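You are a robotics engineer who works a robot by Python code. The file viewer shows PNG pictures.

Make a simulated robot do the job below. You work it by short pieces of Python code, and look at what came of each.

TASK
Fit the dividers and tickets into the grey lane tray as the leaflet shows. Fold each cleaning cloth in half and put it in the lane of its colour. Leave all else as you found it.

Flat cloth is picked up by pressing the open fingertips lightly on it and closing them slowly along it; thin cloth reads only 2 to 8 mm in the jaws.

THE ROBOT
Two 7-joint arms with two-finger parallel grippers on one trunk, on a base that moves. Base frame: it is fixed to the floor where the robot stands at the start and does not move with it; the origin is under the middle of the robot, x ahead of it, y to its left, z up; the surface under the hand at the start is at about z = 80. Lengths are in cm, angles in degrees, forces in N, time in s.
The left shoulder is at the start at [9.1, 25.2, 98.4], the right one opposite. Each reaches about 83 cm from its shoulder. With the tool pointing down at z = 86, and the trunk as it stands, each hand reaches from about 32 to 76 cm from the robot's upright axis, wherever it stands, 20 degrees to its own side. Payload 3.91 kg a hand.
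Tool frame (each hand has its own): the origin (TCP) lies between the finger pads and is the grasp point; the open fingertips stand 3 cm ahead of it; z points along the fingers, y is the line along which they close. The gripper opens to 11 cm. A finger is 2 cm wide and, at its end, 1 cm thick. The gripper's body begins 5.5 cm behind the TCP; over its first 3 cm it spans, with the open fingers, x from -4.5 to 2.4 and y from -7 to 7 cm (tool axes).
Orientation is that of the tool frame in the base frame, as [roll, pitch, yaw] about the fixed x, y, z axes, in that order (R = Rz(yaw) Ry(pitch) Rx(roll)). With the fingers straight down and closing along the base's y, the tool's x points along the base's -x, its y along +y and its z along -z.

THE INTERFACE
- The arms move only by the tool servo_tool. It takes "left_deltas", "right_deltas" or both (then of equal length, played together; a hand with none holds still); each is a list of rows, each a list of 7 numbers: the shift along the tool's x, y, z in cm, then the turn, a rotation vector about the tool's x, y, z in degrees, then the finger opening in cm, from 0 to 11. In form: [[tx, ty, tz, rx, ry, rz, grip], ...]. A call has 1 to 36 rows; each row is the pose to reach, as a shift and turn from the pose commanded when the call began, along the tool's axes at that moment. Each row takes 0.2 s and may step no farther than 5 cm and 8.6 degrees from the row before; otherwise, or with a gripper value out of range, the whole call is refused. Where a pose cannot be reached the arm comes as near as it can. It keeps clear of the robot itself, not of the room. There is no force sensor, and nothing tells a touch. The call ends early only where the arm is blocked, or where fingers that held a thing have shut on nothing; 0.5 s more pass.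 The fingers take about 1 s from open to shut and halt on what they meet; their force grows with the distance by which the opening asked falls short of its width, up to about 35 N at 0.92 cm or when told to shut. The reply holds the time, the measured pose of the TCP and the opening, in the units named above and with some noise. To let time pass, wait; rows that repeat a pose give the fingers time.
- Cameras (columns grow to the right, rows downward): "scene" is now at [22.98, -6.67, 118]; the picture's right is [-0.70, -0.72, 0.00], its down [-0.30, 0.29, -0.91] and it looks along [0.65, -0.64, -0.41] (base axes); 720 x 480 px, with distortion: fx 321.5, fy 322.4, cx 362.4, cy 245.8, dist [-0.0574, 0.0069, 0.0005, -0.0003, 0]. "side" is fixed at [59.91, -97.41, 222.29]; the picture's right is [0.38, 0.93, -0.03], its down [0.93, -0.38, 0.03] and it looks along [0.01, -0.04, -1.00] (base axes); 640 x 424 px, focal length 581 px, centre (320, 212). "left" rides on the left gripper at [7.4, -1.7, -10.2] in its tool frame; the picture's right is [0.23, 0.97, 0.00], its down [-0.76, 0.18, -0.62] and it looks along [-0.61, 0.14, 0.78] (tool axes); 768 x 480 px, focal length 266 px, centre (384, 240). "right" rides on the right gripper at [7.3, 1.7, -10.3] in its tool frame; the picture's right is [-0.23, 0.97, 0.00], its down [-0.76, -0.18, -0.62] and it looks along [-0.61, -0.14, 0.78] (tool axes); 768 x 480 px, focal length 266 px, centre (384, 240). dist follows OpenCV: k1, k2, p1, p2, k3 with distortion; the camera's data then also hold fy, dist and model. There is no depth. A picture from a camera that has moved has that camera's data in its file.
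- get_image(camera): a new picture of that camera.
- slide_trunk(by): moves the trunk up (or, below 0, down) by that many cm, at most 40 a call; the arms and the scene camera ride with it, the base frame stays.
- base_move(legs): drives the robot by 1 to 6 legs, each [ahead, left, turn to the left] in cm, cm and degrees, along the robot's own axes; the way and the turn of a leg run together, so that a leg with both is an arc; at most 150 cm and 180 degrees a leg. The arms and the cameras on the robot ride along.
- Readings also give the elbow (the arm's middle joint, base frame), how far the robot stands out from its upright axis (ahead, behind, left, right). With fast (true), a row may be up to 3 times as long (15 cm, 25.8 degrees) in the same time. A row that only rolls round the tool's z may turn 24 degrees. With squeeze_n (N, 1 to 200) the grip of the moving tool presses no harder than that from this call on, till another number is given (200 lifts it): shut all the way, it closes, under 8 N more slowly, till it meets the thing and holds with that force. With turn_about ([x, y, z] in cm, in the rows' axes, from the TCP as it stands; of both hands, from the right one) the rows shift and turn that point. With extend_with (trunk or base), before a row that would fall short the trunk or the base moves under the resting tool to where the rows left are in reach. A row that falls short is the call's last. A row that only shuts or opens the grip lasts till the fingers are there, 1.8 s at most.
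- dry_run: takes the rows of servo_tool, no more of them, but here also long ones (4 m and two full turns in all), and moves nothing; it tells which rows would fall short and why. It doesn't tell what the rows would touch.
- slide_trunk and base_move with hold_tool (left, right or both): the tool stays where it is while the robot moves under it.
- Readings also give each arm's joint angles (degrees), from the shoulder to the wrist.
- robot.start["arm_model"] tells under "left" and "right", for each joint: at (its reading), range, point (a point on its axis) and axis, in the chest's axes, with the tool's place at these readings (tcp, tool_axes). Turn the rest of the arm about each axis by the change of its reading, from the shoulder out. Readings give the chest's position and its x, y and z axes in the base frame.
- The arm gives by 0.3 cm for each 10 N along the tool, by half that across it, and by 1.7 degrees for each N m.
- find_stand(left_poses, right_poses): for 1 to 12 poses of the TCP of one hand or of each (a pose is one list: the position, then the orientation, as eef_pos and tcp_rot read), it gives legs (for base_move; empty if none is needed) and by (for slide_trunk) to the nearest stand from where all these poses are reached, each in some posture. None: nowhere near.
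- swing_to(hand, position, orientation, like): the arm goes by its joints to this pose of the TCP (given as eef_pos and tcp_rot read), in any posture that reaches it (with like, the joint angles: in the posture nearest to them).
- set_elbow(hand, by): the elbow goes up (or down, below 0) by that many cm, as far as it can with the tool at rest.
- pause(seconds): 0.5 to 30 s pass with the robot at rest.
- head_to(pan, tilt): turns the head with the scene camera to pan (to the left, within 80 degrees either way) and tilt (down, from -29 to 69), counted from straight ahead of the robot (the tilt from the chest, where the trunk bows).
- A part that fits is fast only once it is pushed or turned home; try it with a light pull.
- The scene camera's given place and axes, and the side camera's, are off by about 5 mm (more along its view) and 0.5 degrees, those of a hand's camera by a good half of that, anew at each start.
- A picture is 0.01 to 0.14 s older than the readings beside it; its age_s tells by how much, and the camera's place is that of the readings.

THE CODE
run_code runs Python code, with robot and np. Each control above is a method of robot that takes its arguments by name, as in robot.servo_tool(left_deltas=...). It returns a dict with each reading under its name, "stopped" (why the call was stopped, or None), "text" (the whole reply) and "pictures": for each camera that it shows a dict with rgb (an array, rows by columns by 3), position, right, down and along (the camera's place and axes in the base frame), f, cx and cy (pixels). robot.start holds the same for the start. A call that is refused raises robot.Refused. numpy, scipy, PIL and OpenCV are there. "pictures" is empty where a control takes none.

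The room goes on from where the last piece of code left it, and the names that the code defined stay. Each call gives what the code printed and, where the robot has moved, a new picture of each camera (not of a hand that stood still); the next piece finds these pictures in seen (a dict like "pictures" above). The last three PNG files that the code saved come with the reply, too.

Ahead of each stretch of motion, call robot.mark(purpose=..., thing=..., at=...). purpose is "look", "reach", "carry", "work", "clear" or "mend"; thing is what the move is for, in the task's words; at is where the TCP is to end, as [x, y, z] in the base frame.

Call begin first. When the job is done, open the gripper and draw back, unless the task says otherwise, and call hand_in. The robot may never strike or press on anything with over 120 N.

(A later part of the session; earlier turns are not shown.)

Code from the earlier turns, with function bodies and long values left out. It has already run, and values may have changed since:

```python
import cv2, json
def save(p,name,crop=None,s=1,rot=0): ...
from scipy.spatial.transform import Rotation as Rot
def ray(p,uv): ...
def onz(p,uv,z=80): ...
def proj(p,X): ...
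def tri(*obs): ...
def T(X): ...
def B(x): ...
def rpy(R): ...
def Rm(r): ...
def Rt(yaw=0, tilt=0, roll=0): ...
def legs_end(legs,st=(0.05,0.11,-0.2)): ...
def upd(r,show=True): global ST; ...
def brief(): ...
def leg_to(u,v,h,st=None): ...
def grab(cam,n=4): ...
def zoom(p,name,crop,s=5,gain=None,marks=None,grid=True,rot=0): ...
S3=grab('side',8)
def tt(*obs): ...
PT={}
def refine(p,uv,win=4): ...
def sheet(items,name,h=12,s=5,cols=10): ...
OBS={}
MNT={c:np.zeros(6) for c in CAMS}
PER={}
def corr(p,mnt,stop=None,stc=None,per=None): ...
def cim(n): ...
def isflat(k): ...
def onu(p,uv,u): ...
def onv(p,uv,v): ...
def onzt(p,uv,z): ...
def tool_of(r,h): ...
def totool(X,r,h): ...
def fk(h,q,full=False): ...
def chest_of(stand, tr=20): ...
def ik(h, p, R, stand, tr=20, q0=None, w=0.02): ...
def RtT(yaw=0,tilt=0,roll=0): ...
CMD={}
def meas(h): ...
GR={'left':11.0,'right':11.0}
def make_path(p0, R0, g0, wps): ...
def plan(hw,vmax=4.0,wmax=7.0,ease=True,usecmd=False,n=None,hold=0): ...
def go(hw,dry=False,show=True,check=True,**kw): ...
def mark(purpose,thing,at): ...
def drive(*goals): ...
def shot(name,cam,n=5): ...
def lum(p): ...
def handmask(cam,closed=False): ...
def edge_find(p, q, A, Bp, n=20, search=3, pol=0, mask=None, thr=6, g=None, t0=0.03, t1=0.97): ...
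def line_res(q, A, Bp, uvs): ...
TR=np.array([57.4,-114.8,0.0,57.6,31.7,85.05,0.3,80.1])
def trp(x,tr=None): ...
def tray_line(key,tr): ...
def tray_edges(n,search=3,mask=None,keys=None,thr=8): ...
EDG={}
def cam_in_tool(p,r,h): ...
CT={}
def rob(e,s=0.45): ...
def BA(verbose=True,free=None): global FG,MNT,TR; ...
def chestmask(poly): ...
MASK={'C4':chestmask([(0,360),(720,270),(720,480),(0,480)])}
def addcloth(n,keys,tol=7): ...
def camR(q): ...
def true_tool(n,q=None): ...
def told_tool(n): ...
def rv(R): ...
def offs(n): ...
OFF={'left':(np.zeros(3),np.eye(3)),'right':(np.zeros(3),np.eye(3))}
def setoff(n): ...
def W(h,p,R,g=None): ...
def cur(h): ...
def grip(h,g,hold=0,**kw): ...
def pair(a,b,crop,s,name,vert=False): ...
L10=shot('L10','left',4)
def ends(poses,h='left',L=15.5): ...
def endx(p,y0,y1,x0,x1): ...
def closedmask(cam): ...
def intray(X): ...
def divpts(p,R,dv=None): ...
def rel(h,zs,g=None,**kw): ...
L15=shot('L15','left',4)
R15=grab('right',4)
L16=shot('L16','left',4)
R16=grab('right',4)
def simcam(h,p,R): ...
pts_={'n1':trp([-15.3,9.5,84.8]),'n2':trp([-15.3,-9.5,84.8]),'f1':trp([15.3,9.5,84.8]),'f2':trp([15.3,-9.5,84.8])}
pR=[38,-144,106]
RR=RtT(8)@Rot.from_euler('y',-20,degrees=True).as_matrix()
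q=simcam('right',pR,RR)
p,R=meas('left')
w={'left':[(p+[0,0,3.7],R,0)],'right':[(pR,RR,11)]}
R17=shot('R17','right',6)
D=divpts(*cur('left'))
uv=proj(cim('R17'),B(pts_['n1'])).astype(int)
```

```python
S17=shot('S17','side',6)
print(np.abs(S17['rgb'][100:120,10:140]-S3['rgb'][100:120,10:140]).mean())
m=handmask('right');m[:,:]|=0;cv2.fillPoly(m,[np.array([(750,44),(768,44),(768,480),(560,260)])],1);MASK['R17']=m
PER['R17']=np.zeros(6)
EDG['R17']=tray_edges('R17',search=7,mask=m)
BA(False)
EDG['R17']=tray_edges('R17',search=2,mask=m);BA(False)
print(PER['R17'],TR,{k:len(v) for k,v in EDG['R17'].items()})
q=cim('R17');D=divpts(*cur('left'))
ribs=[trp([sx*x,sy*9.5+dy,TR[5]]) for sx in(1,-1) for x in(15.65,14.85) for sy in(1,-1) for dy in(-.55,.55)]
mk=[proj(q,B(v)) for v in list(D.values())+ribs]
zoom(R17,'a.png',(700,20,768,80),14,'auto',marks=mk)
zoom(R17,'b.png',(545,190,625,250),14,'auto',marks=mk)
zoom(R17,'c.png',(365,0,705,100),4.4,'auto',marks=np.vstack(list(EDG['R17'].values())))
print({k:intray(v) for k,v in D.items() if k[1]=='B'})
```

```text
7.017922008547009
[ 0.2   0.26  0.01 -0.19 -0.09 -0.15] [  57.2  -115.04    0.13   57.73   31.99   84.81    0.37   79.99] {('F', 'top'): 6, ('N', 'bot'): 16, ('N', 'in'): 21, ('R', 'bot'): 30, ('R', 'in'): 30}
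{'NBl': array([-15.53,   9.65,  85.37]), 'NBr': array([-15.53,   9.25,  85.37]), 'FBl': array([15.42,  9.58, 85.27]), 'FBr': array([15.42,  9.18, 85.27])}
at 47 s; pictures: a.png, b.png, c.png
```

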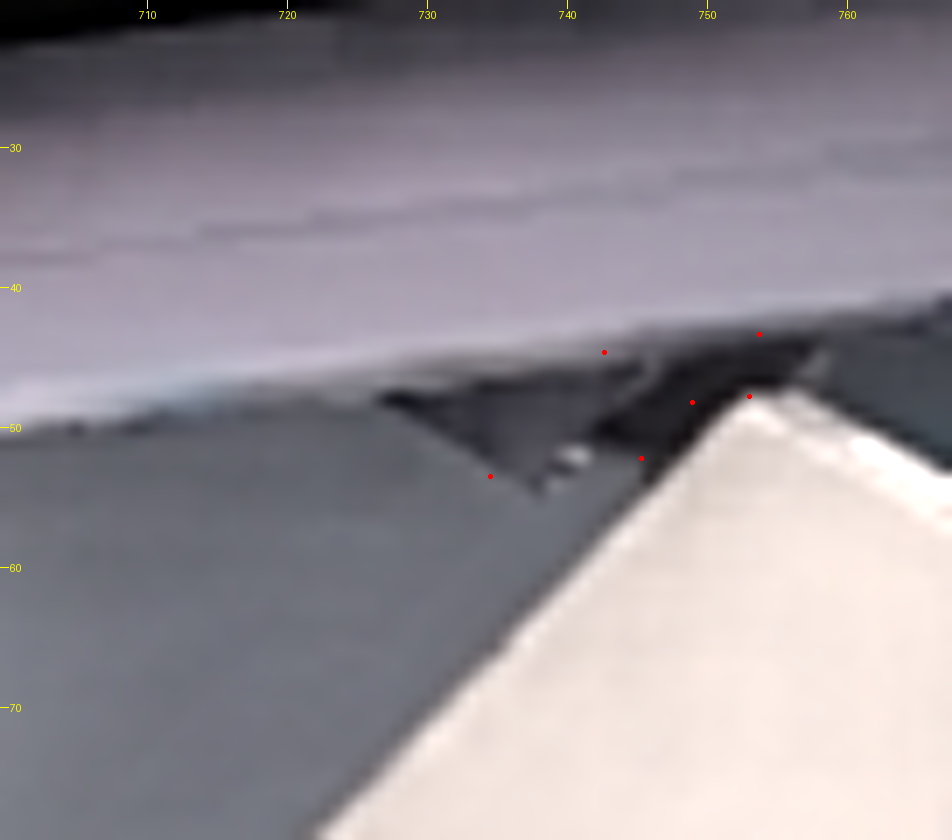

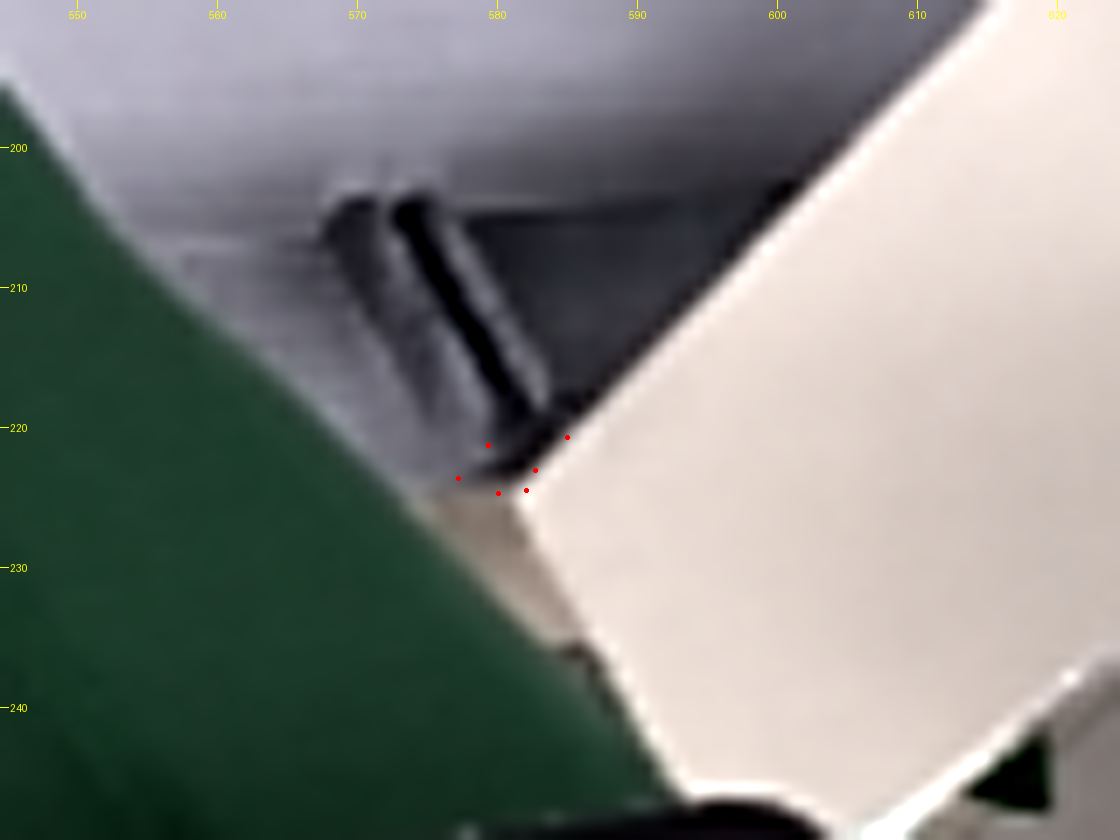

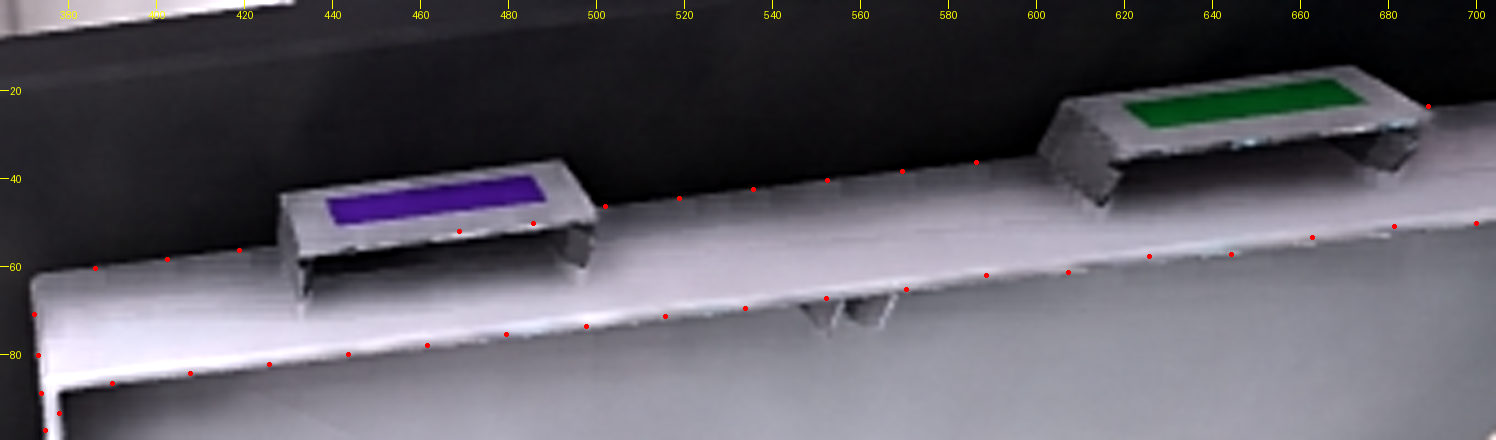

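```python
mark('work','divider',[57.15,-105.63,86.3])
zc=CMD['left'][0][2];print('cmd',zc)
def step(h,zs,**kw):
    global zc
    r=robot.servo_tool(**{h+'_deltas':[[0,0,float(z),0,0,0,GR[h]] for z in zs]},**kw);upd(r,False);zc-=zs[-1]
    p,R=meas(h);print(f'cmd {zc:.2f} meas {p[2]:.2f} give {p[2]-zc:.2f}',p[:2],rv(R@RtT(0).T),'w',r[h+'_width'],'chest',T(r['chest position']),r['stopped']);return r
step('left',[0.4,1.0,1.8,2.7,3.5,4.1,4.4])
step('left',[0.2,0.4])
step('left',[0.2,0.4])
step('left',[0.4,0.8,1.1,1.2])
```

```text
cmd 91.22
cmd 86.82 meas 86.81 give -0.01 [  57.13 -105.57] [ 0.5  0.3 -0. ] w 0.34 chest [ 30.26 -86.65 119.24] None
cmd 86.42 meas 86.49 give 0.07 [  57.14 -105.59] [0.6 0.3 0.1] w 0.34 chest [ 30.28 -86.62 119.24] None
cmd 86.02 meas 86.26 give 0.24 [  57.14 -105.59] [0.5 0.4 0.1] w 0.34 chest [ 30.26 -86.6  119.25] None
cmd 84.82 meas 86.25 give 1.43 [  57.15 -105.58] [ 0.3  0.4 -0. ] w 0.34 chest [ 30.17 -86.5  119.27] None
at 51 s; pictures: scene, left, side
```

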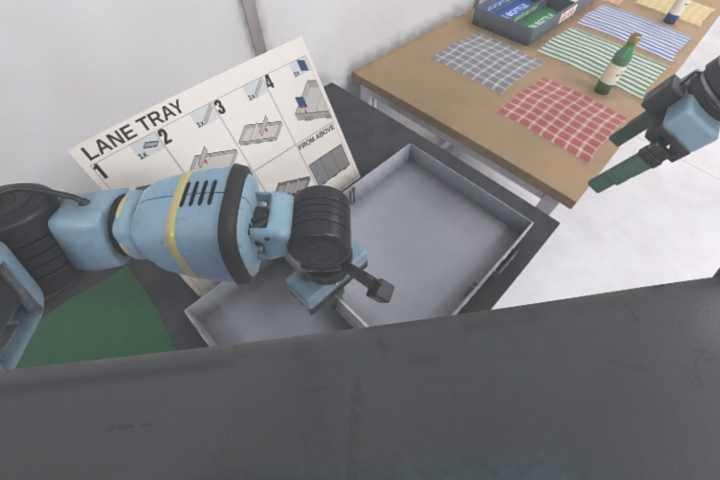

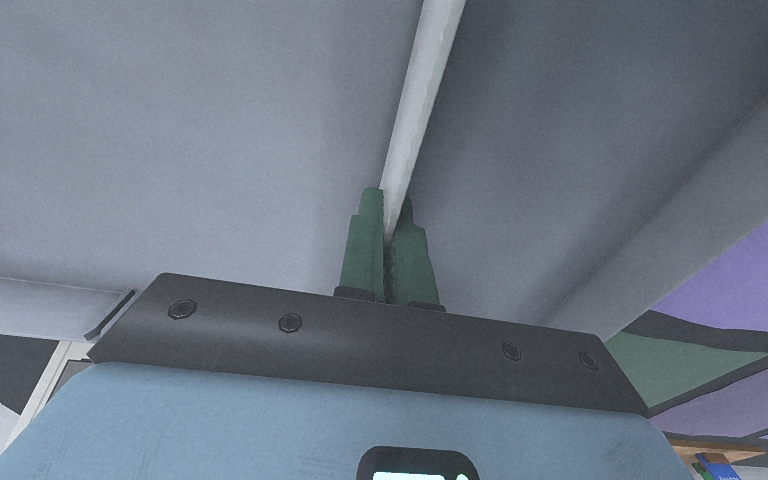

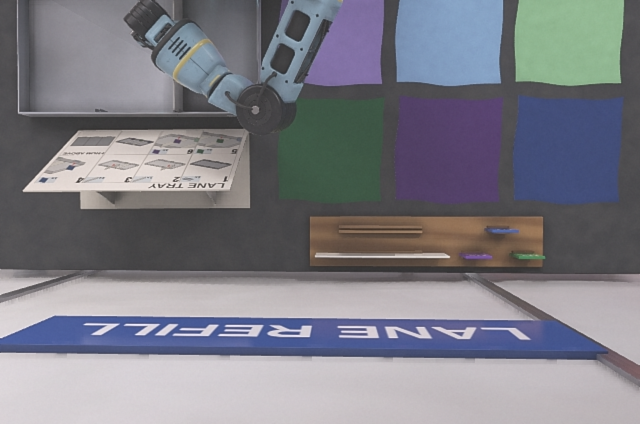

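```python
step('left',[-0.5,-1.0,-1.3])
R18=grab('right',4);L18=grab('left',4)
step('left',[0,0,-0.15,-0.3,-0.5,-0.7],squeeze_n=2)
R19=grab('right',4);L19=grab('left',4)
pair(R18,R19,(560,20,768,260),3.4,'a.png')
pair(L18,L19,(340,0,500,260),4,'b.png')
```

```text
cmd 86.12 meas 86.26 give 0.14 [  57.15 -105.58] [ 0.4  0.4 -0. ] w 0.34 chest [ 30.28 -86.66 119.19] None
cmd 86.82 meas 86.91 give 0.09 [  57.12 -105.55] [0.3 0.2 0.1] w 0.4 chest [ 30.24 -86.68 119.23] None
at 53 s; pictures: scene, left, side, a.png, b.png
```

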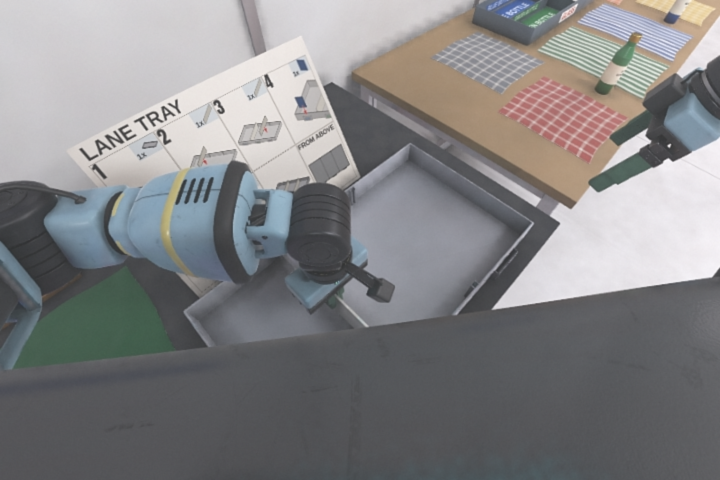

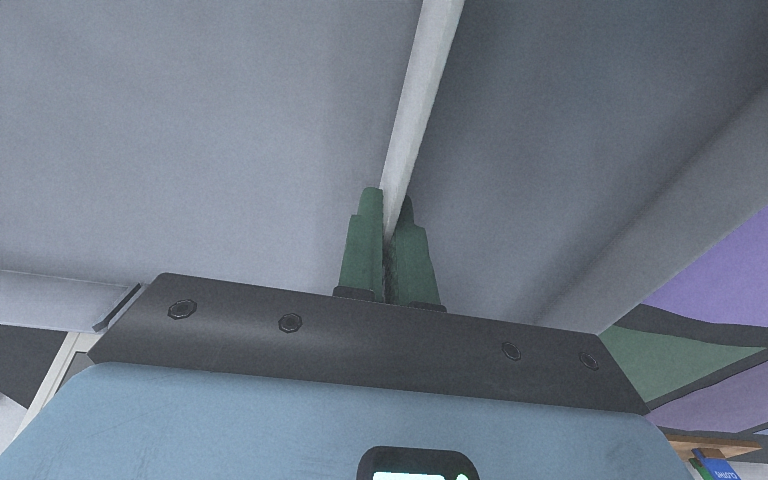

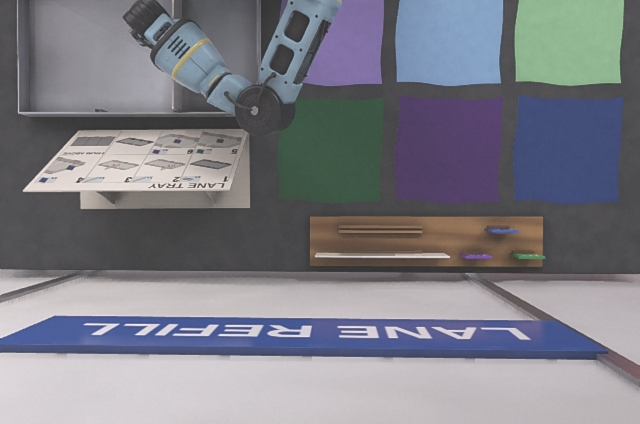

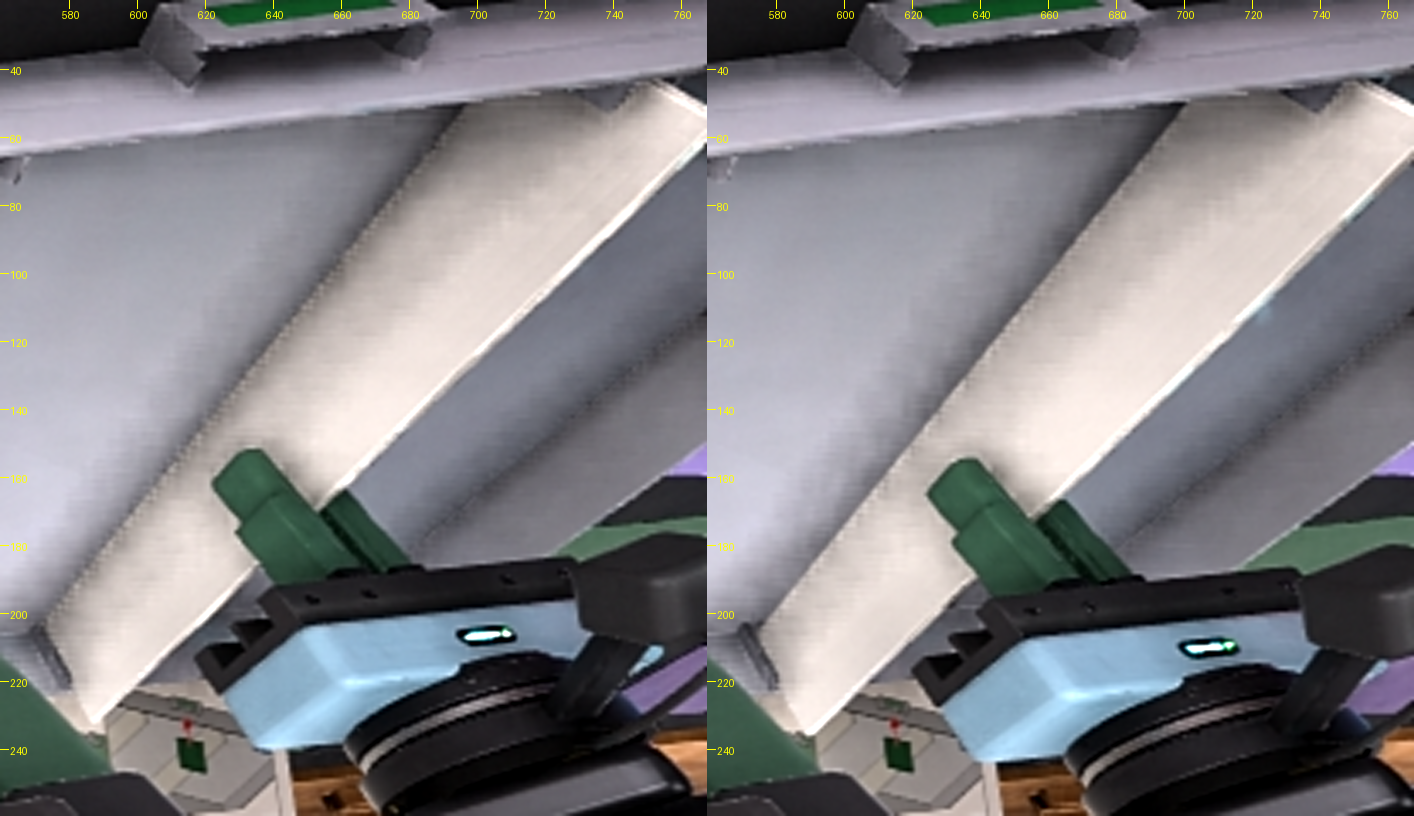

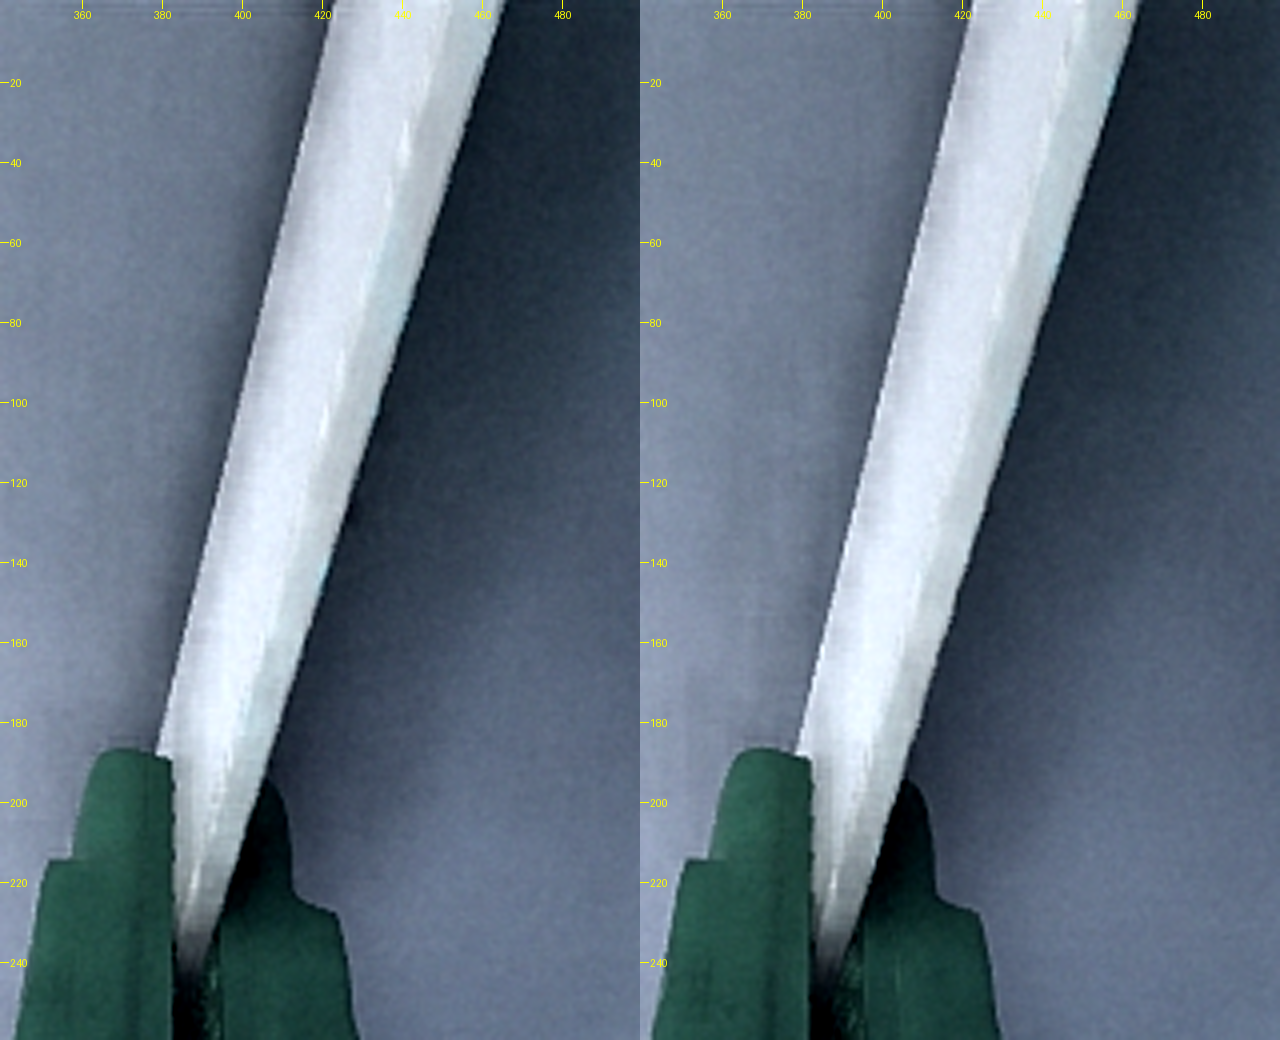

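```python
step('left',[0.3,0.7,1.0,1.2],squeeze_n=200)
mark('clear','divider',[57.15,-105.6,93])
r=robot.servo_tool(left_deltas=[[0,0,-0.5,0,0,0,0],[0,0,-0.5,0,0,0,2.2],[0,0,-1.2,0,0,0,2.6],[0,0,-3.5,0,0,0,2.6],[0,0,-6.5,0,0,0,2.6]]);GR['left']=2.6;upd(r)
R20=grab('right',4)
pair(R18,R20,(560,20,768,260),3.4,'a.png')
OFF['left']=(np.array([-0.22,-0.03,0.06]),np.eye(3))
Rf=RtT(-89.7,1.5)
w={'left':[W('left',[63,-100,100],RtT(-25)),W('left',[73,-86,103],RtT(-58)),W('left',[88,-67,103],RtT(-80)),W('left',[105.3,-57.3,101],Rf,3.0)]}
go(w,dry=True)
```

```text
cmd 85.62 meas 86.25 give 0.63 [  57.19 -105.57] [0.2 1.  0.1] w 0.34 chest [ 30.24 -86.54 119.27] None
t 55.7 stopped None base uvh [ 27.45 -84.9  -36.6 ] chest [ 30.29 -86.68 119.22] out [50.0, 28.0, 37.0, 64.0] trunk [-44.4, 7.1]
  left [  57.17 -105.61   92.1 ] z [-0.    0.01 -1.  ] y [-0.    1.    0.01] w 2.65 q [100.0, 16.4, -91.7, 113.3, 78.3, -90.0, 134.1] elb [ 76.43 -81.6  111.79]
  right [  37.94 -144.01  105.98] z [ 0.34  0.05 -0.94] y [-0.14  0.99  0.  ] w 11.0 q [6.0, 105.8, 14.5, 113.3, 110.4, -63.7, -20.4] elb [   1.96 -136.62  127.11]
22 rows: every row is in reach
at 56 s; pictures: scene, left, side, a.png
```

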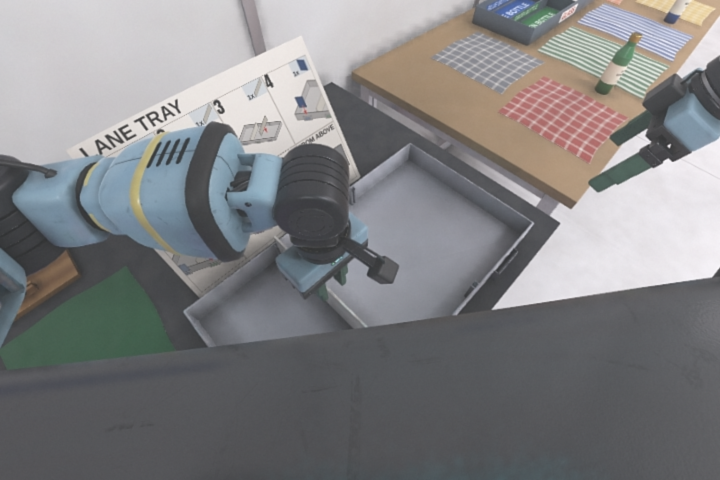

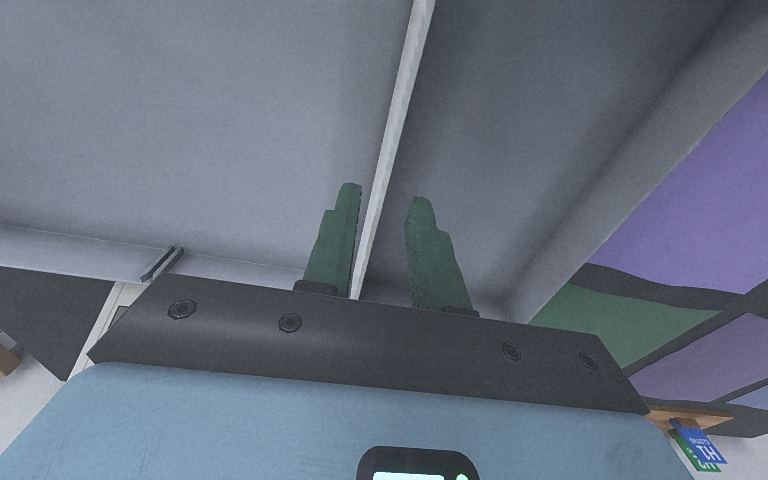

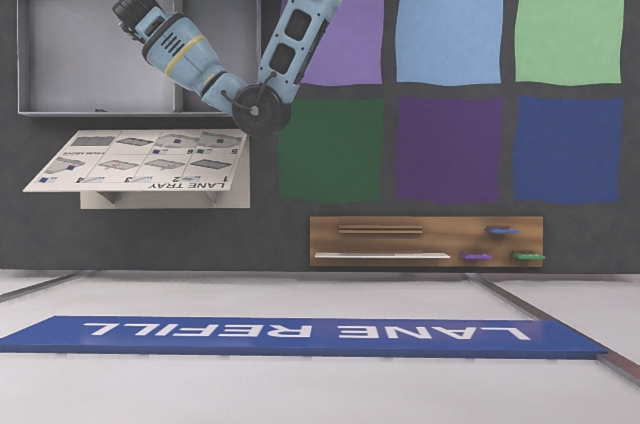

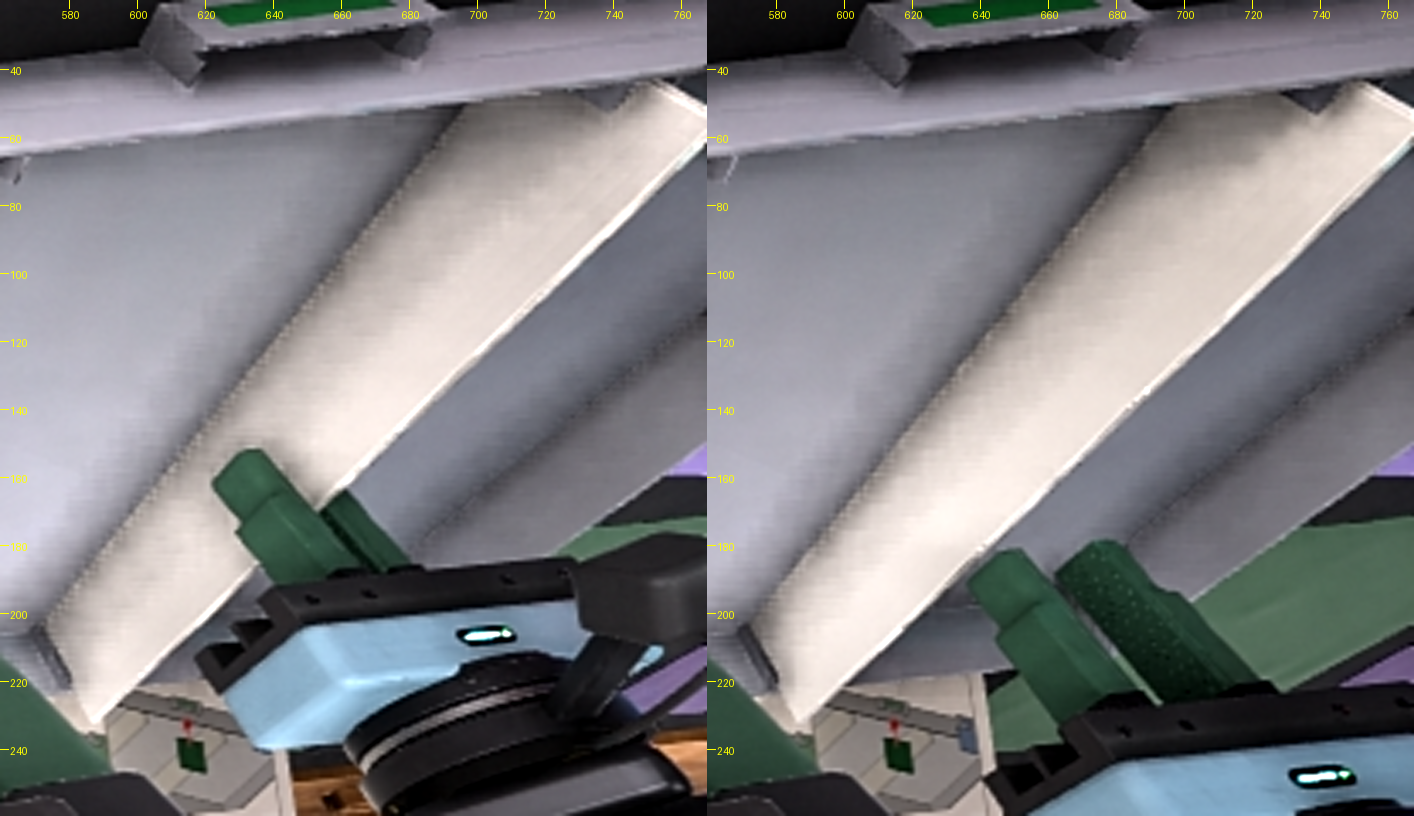

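```python
mark('reach','divider',[106.35,-56.95,87.1])
go(w)
L21=shot('L21','left',6);PER['L21']=PER['L5'].copy()
it=addcloth('L21',['dgNL','dgNR','dgFL','dpFR','lpFL','lpFR'])
q=cim('L21');uv=proj(q,B(PT['fdTR']));print(uv,PT['fdTL'],PT['fdTR'])
sheet(it,'a.png')
zoom(L21,'b.png',(335,180,430,290),9,'auto',marks=[uv])
```

```text
t 60.5 stopped None base uvh [ 27.45 -84.9  -36.6 ] chest [ 30.29 -86.69 119.17] out [51.0, 28.0, 76.0, 64.0] trunk [-44.4, 7.1]
  left [105.47 -57.25 100.8 ] z [ 0.02 -0.   -1.  ] y [1.   0.01 0.02] w 2.94 q [107.6, 74.2, -81.1, 57.1, 86.1, -92.2, -70.2] elb [ 75.1  -49.78 118.1 ]
  right [  37.94 -144.01  105.99] z [ 0.34  0.05 -0.94] y [-0.14  0.99  0.  ] w 11.0 q [6.2, 105.8, 14.5, 113.4, 110.4, -63.8, -20.3] elb [   1.96 -136.62  127.11]
   left 22 rows; err [-0.05  0.02 -0.14] [-0.19  0.1  -0.  ]
dgNL missed [-54.18  -3.4 ] None
dgNR [ 80.29 231.56] [ 81.21 231.33]
dgFL [264.74  83.07] [265.73  82.83]
dpFR [258.13  37.72] [258.99  37.25]
lpFL missed [-97.66  -5.45] None
lpFR [ 54.81 231.53] [ 55.62 230.62]
[361.53 269.91] [106.38 -41.45  88.15] [106.44 -72.4   88.  ]
at 60 s; pictures: scene, left, side, a.png, b.png
```

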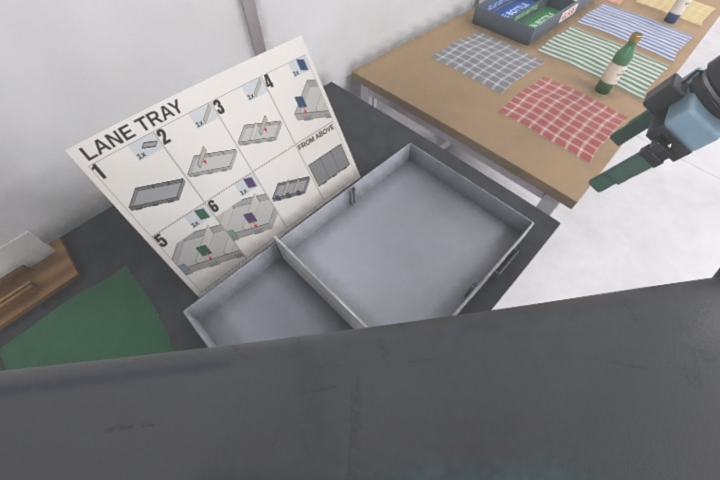

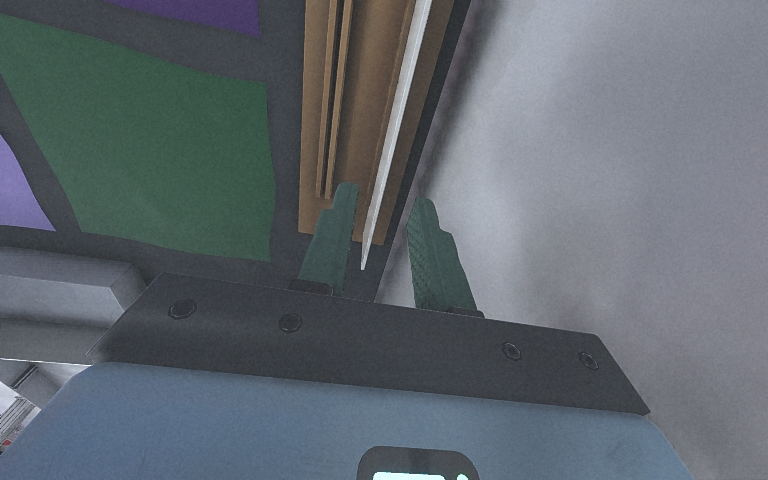

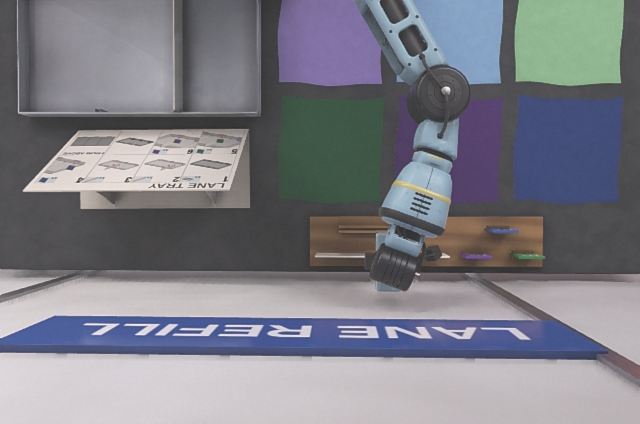

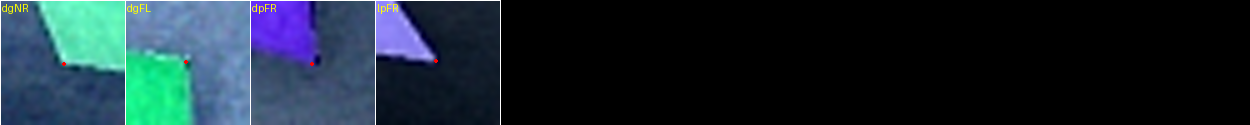

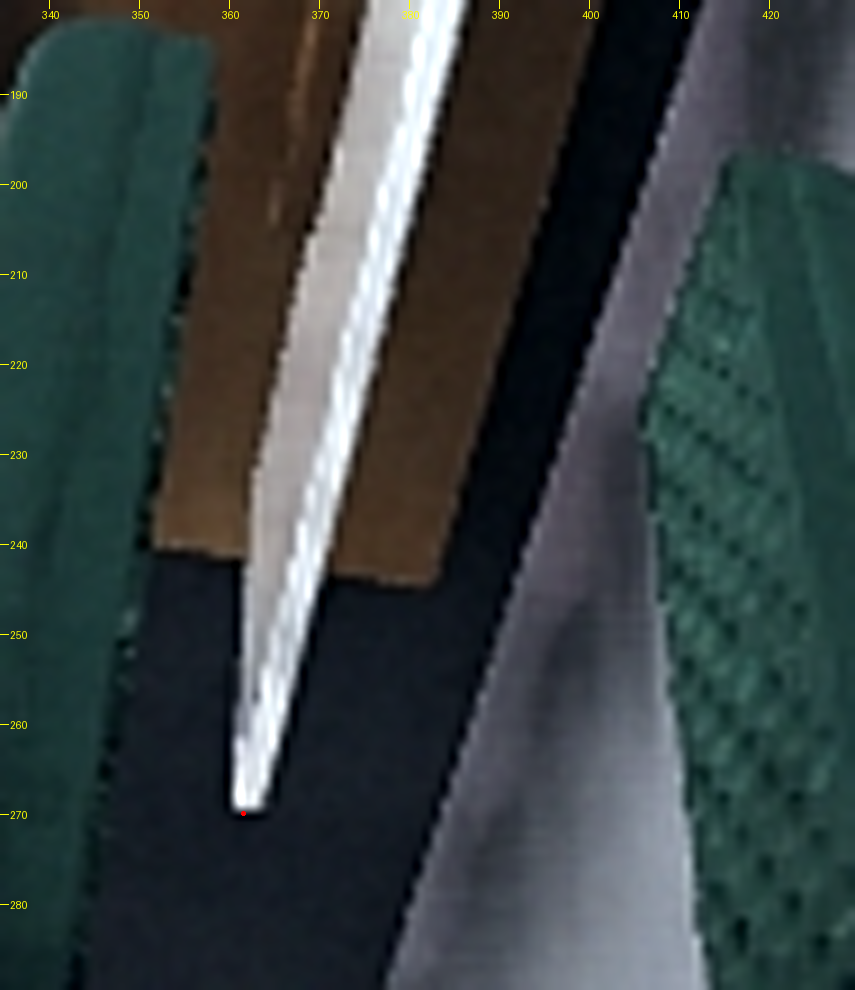

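```python
OBS[('L21','fdTR')]=np.array([362,269.5]);BA(False);setoff('L21')
s3=cim('S');print('body edge',onzt(s3,(385,292),100.8+11.5),'wrist',onzt(s3,(403,292),100.8+21))
q=cim('L21');print(onzt(q,(427.5,0),88.0),onzt(q,(384.3,180),88.0),onzt(q,(362,269.5),88.0),PT['fdTL'],PT['fdTR'])
c=(PT['fdTL']+PT['fdTR'])/2
Rf=RtT(-89.75,1.0)
go({'left':[W('left',[c[0]-0.2,c[1],93],Rf,2.6),W('left',[c[0]-0.11,c[1],87.1],Rf,2.4)]},vmax=3)
L22=shot('L22','left',6);PER['L22']=PER['L21'].copy()
it=addcloth('L22',['dgFL','dpFR']);BA(False);setoff('L22');p22,R22=true_tool('L22');print(p22,rv(R22@RtT(-90).T),c)
zoom(L22,'a.png',(300,0,520,320),3.5,'auto')
```

```text
left off [-0.23 -0.01  0.01] [ 0.05  0.2  -0.05]
body edge [110.7  -58.04 112.3 ] wrist [109.11 -55.73 121.8 ]
[106.22 -47.96  88.  ] [106.38 -60.58  88.  ] [106.42 -72.4   88.  ] [106.38 -41.45  88.15] [106.43 -72.4   88.  ]
t 62.3 stopped None base uvh [ 27.45 -84.9  -36.6 ] chest [ 30.29 -86.7  119.17] out [52.0, 28.0, 76.0, 64.0] trunk [-44.4, 7.1]
  left [106.51 -56.97  87.09] z [ 0.02  0.   -1.  ] y [1.   0.01 0.02] w 2.33 q [90.2, 67.1, -80.9, 44.8, 91.5, -75.4, -75.9] elb [ 76.37 -52.82 113.09]
  right [  37.94 -144.02  105.99] z [ 0.34  0.05 -0.94] y [-0.14  0.99  0.  ] w 11.0 q [6.2, 105.8, 14.5, 113.4, 110.4, -63.8, -20.3] elb [   1.96 -136.62  127.11]
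   left 7 rows; err [-0.01 -0.05  0.  ] [0.05 0.   0.  ]
dgFL [172.46 121.88] [171.34 119.13]
dpFR [145.2   47.17] [144.43  43.92]
left off [-0.16 -0.15  0.1 ] [0.03 0.12 0.03]
[106.35 -57.12  87.19] [ 0.03 -1.08  0.33] [106.4  -56.93  88.07]
at 62 s; pictures: scene, left, side, a.png
```

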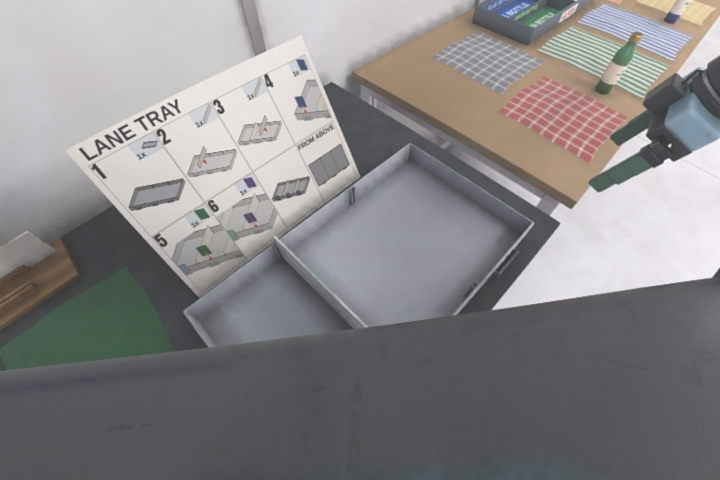

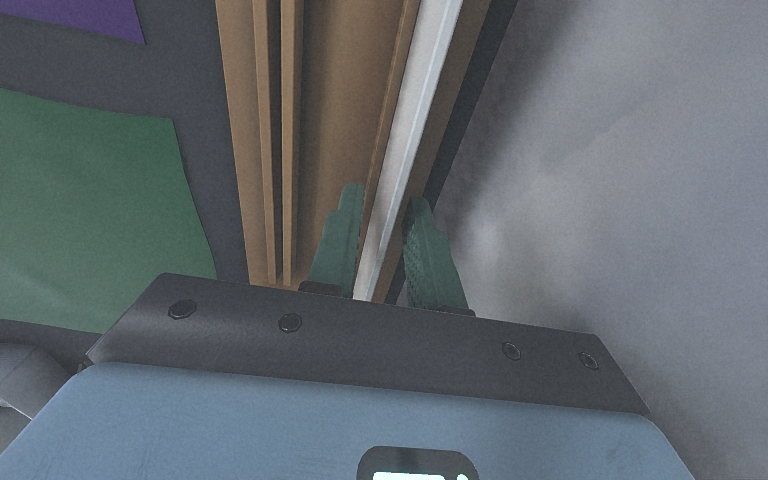

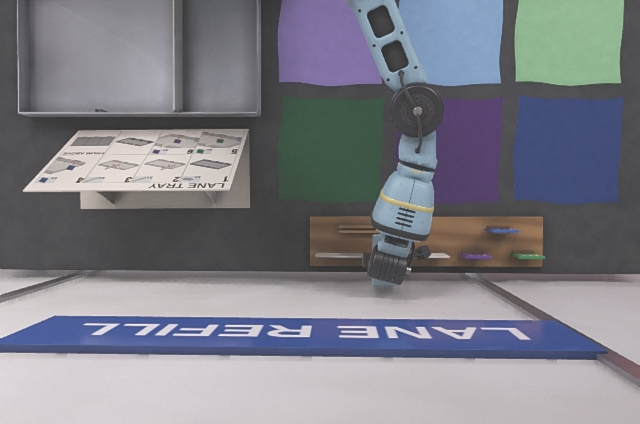

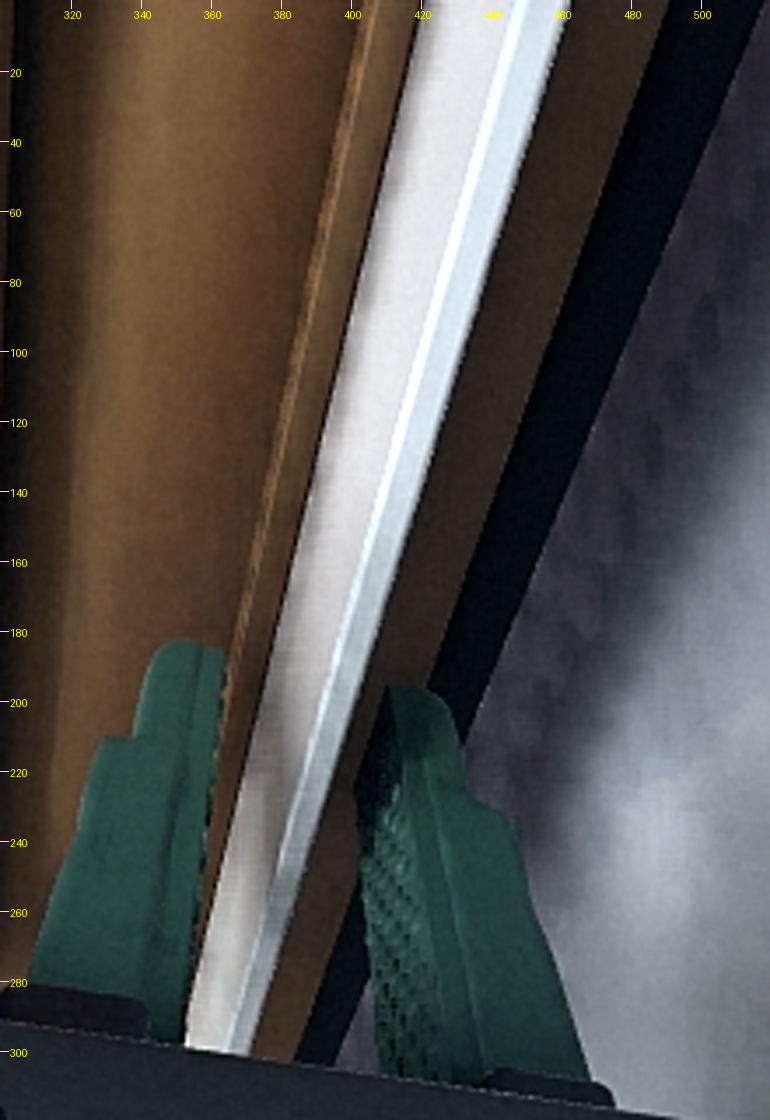

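```python
mark('carry','divider',[57.1,-124.6,86.3])
p,R=meas('left')
up=R.T@np.array([0,0,1.])
r=robot.servo_tool(left_deltas=[[0,0,0,0,0,0,0]]*3+[[float(x) for x in up*z]+[0,0,0,0] for z in (0.3,0.65,1.0,1.4,1.8,2.2,2.6)]);GR['left']=0;upd(r)
L23=shot('L23','left',4)
pair(L10,L23,(340,0,500,260),4,'a.png')
```

```text
t 64.9 stopped None base uvh [ 27.45 -84.9  -36.6 ] chest [ 30.3  -86.69 119.17] out [52.0, 28.0, 76.0, 64.0] trunk [-44.4, 7.1]
  left [106.6  -56.95  89.71] z [ 0.02  0.   -1.  ] y [1.   0.01 0.02] w 0.34 q [92.8, 68.7, -80.0, 47.3, 89.9, -78.7, -74.9] elb [ 76.19 -52.11 114.11]
  right [  37.95 -144.02  105.98] z [ 0.34  0.05 -0.94] y [-0.14  0.99  0.  ] w 11.0 q [6.2, 105.8, 14.5, 113.4, 110.4, -63.8, -20.3] elb [   2.01 -136.74  127.1 ]
at 65 s; pictures: scene, left, side, a.png
```

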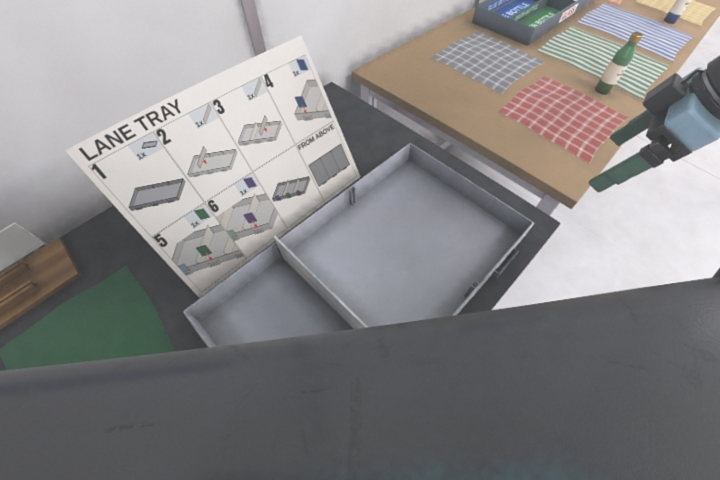

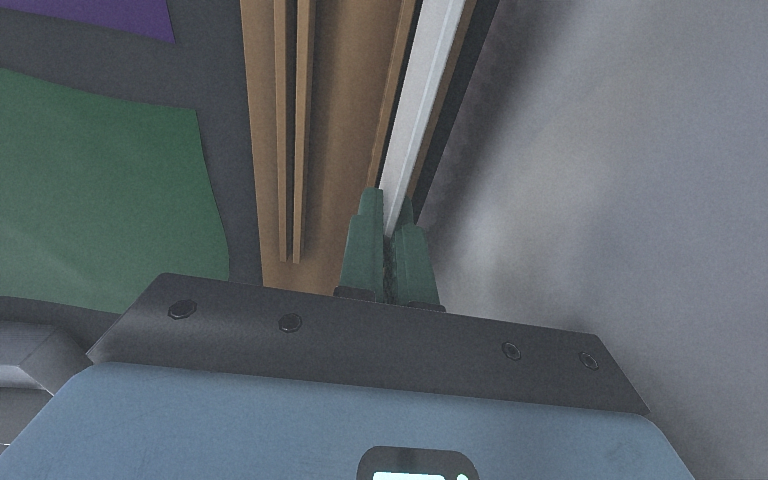

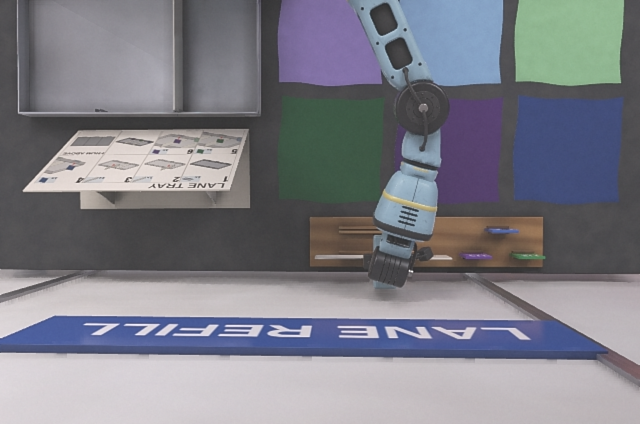

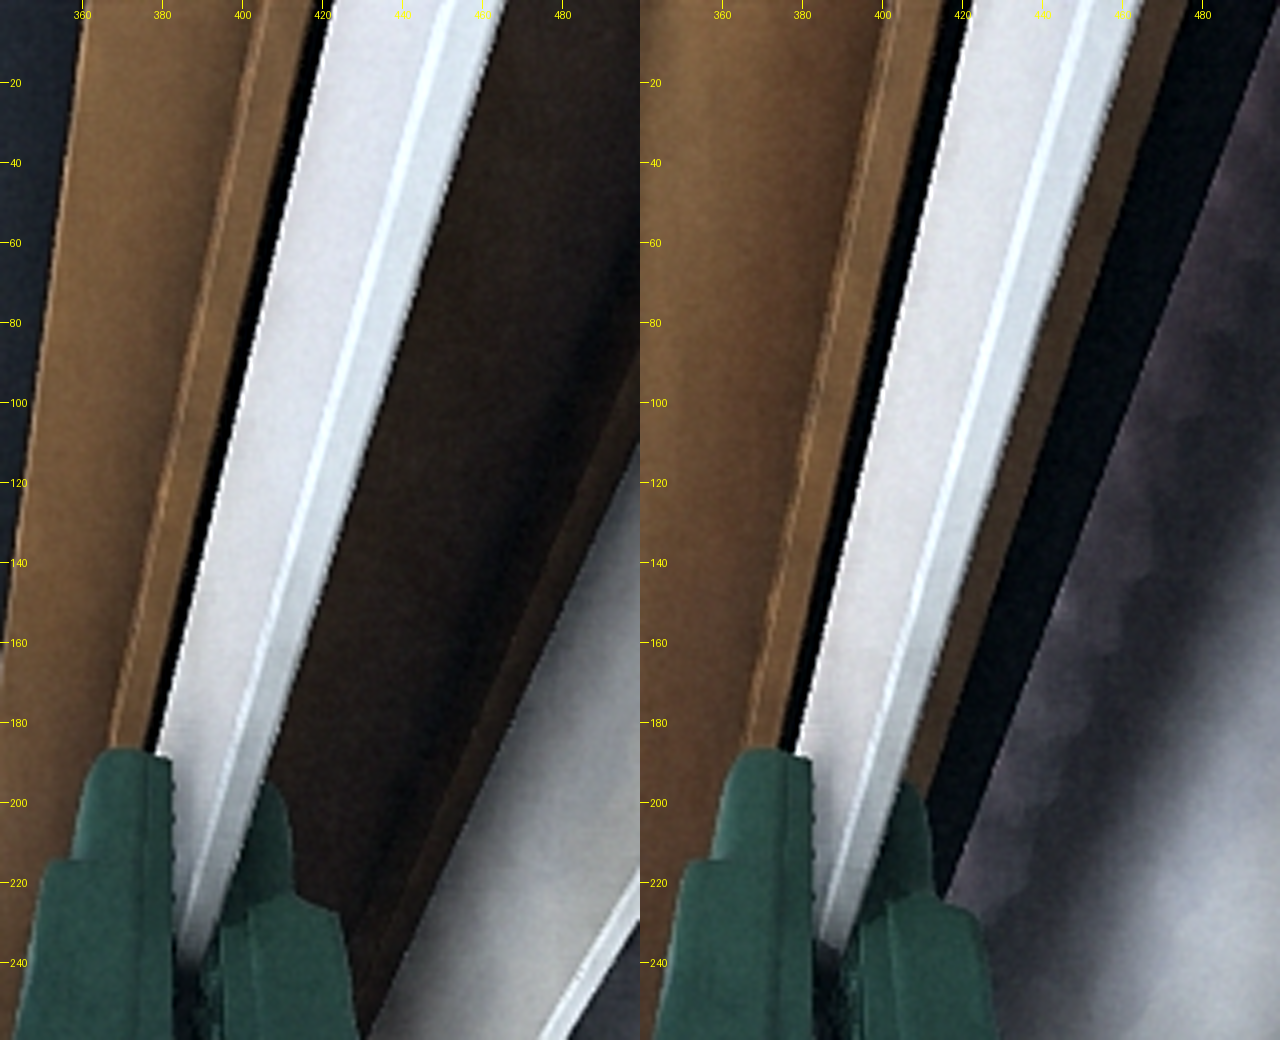

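```python
DV=dict(x=0.18,top=-0.85,L=30.95,H=6.95,pitch=0.0)
OFF['left']=(np.array([-0.03,0.05,0.1]),Rot.from_rotvec(np.radians([-0.15,-0.1,0])).as_matrix())
tgt=trp([0.15,-9.5,92.0])
w={'left':[W('left',[101,-57.4,95],RtT(-89.6),0),W('left',[82,-68,103],RtT(-86),0),W('left',[73,-86,104],RtT(-65),0),W('left',[64,-103,102],RtT(-30),0),W('left',tgt+[0.5,3,5],RtT(-3),0),W('left',tgt,RtT(TR[2]),0)]}
ps=go(w,dry=True,vmax=3.4,wmax=6.5);ends(ps)
```

```text
31 rows: every row is in reach
[106. -57.  90.] near(robot) [37. 82.] far [106. -72.  90.] leaflet u 78.4
[105. -57.  92.] near(robot) [36. 81.] far [105. -73.  92.] leaflet u 79.3
[102. -57.  94.] near(robot) [34. 79.] far [102. -73.  94.] leaflet u 80.6
[100. -58.  96.] near(robot) [32. 77.] far [100. -73.  96.] leaflet u 81.6
[ 97. -59.  97.] near(robot) [31. 75.] far [ 97. -74.  97.] leaflet u 82.5
[ 94. -60.  99.] near(robot) [29. 72.] far [ 94. -75.  99.] leaflet u 83.4
[ 91. -61. 100.] near(robot) [27. 69.] far [ 91. -77. 100.] leaflet u 84.2
[ 88. -63. 101.] near(robot) [26. 66.] far [ 88. -79. 101.] leaflet u 84.8
[ 85. -65. 102.] near(robot) [25. 62.] far [ 86. -81. 102.] leaflet u 85.4
[ 83. -67. 103.] near(robot) [24. 59.] far [ 84. -83. 103.] leaflet u 85.7
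[ 81. -69. 103.] near(robot) [23. 56.] far [ 82. -85. 103.] leaflet u 85.9
[ 79. -72. 103.] near(robot) [23. 52.] far [ 81. -88. 103.] leaflet u 86.0
[ 78. -75. 104.] near(robot) [23. 48.] far [ 81. -90. 104.] leaflet u 86.1
[ 76. -79. 104.] near(robot) [23. 44.] far [ 80. -94. 104.] leaflet u 86.2
[ 75. -82. 104.] near(robot) [24. 40.] far [ 80. -96. 104.] leaflet u 86.3
[ 74. -85. 104.] near(robot) [24. 35.] far [ 80. -99. 104.] leaflet u 86.3
[ 72. -88. 104.] near(robot) [24. 31.] far [  79. -102.  104.] leaflet u 86.3
[ 70. -91. 104.] near(robot) [23. 26.] far [  79. -104.  104.] leaflet u 86.2
[ 69. -94. 103.] near(robot) [23. 21.] far [  79. -106.  103.] leaflet u 86.0
[ 67. -97. 103.] near(robot) [23. 16.] far [  78. -107.  103.] leaflet u 85.8
[  65. -100.  102.] near(robot) [24. 10.] far [  78. -109.  102.] leaflet u 85.5
[  64. -103.  102.] near(robot) [25.  6.] far [  77. -111.  102.] leaflet u 85.2
[  63. -106.  101.] near(robot) [26.  1.] far [  77. -113.  101.] leaflet u 84.9
[  62. -109.  101.] near(robot) [27. -4.] far [  76. -115.  101.] leaflet u 84.6
[  60. -113.  100.] near(robot) [29. -9.] far [  75. -117.  100.] leaflet u 84.2
[  59. -116.   99.] near(robot) [ 30. -13.] far [  75. -119.   99.] leaflet u 83.7
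[  58. -119.   98.] near(robot) [ 32. -17.] far [  74. -121.   98.] leaflet u 83.1
[  58. -122.   97.] near(robot) [ 33. -20.] far [  73. -122.   97.] leaflet u 82.3
[  58. -123.   95.] near(robot) [ 35. -22.] far [  73. -124.   95.] leaflet u 81.0
[  57. -124.   93.] near(robot) [ 35. -23.] far [  73. -124.   93.] leaflet u 79.8
[  57. -125.   92.] near(robot) [ 35. -23.] far [  73. -125.   92.] leaflet u 79.4
at 65 s; pictures: scene, side
```

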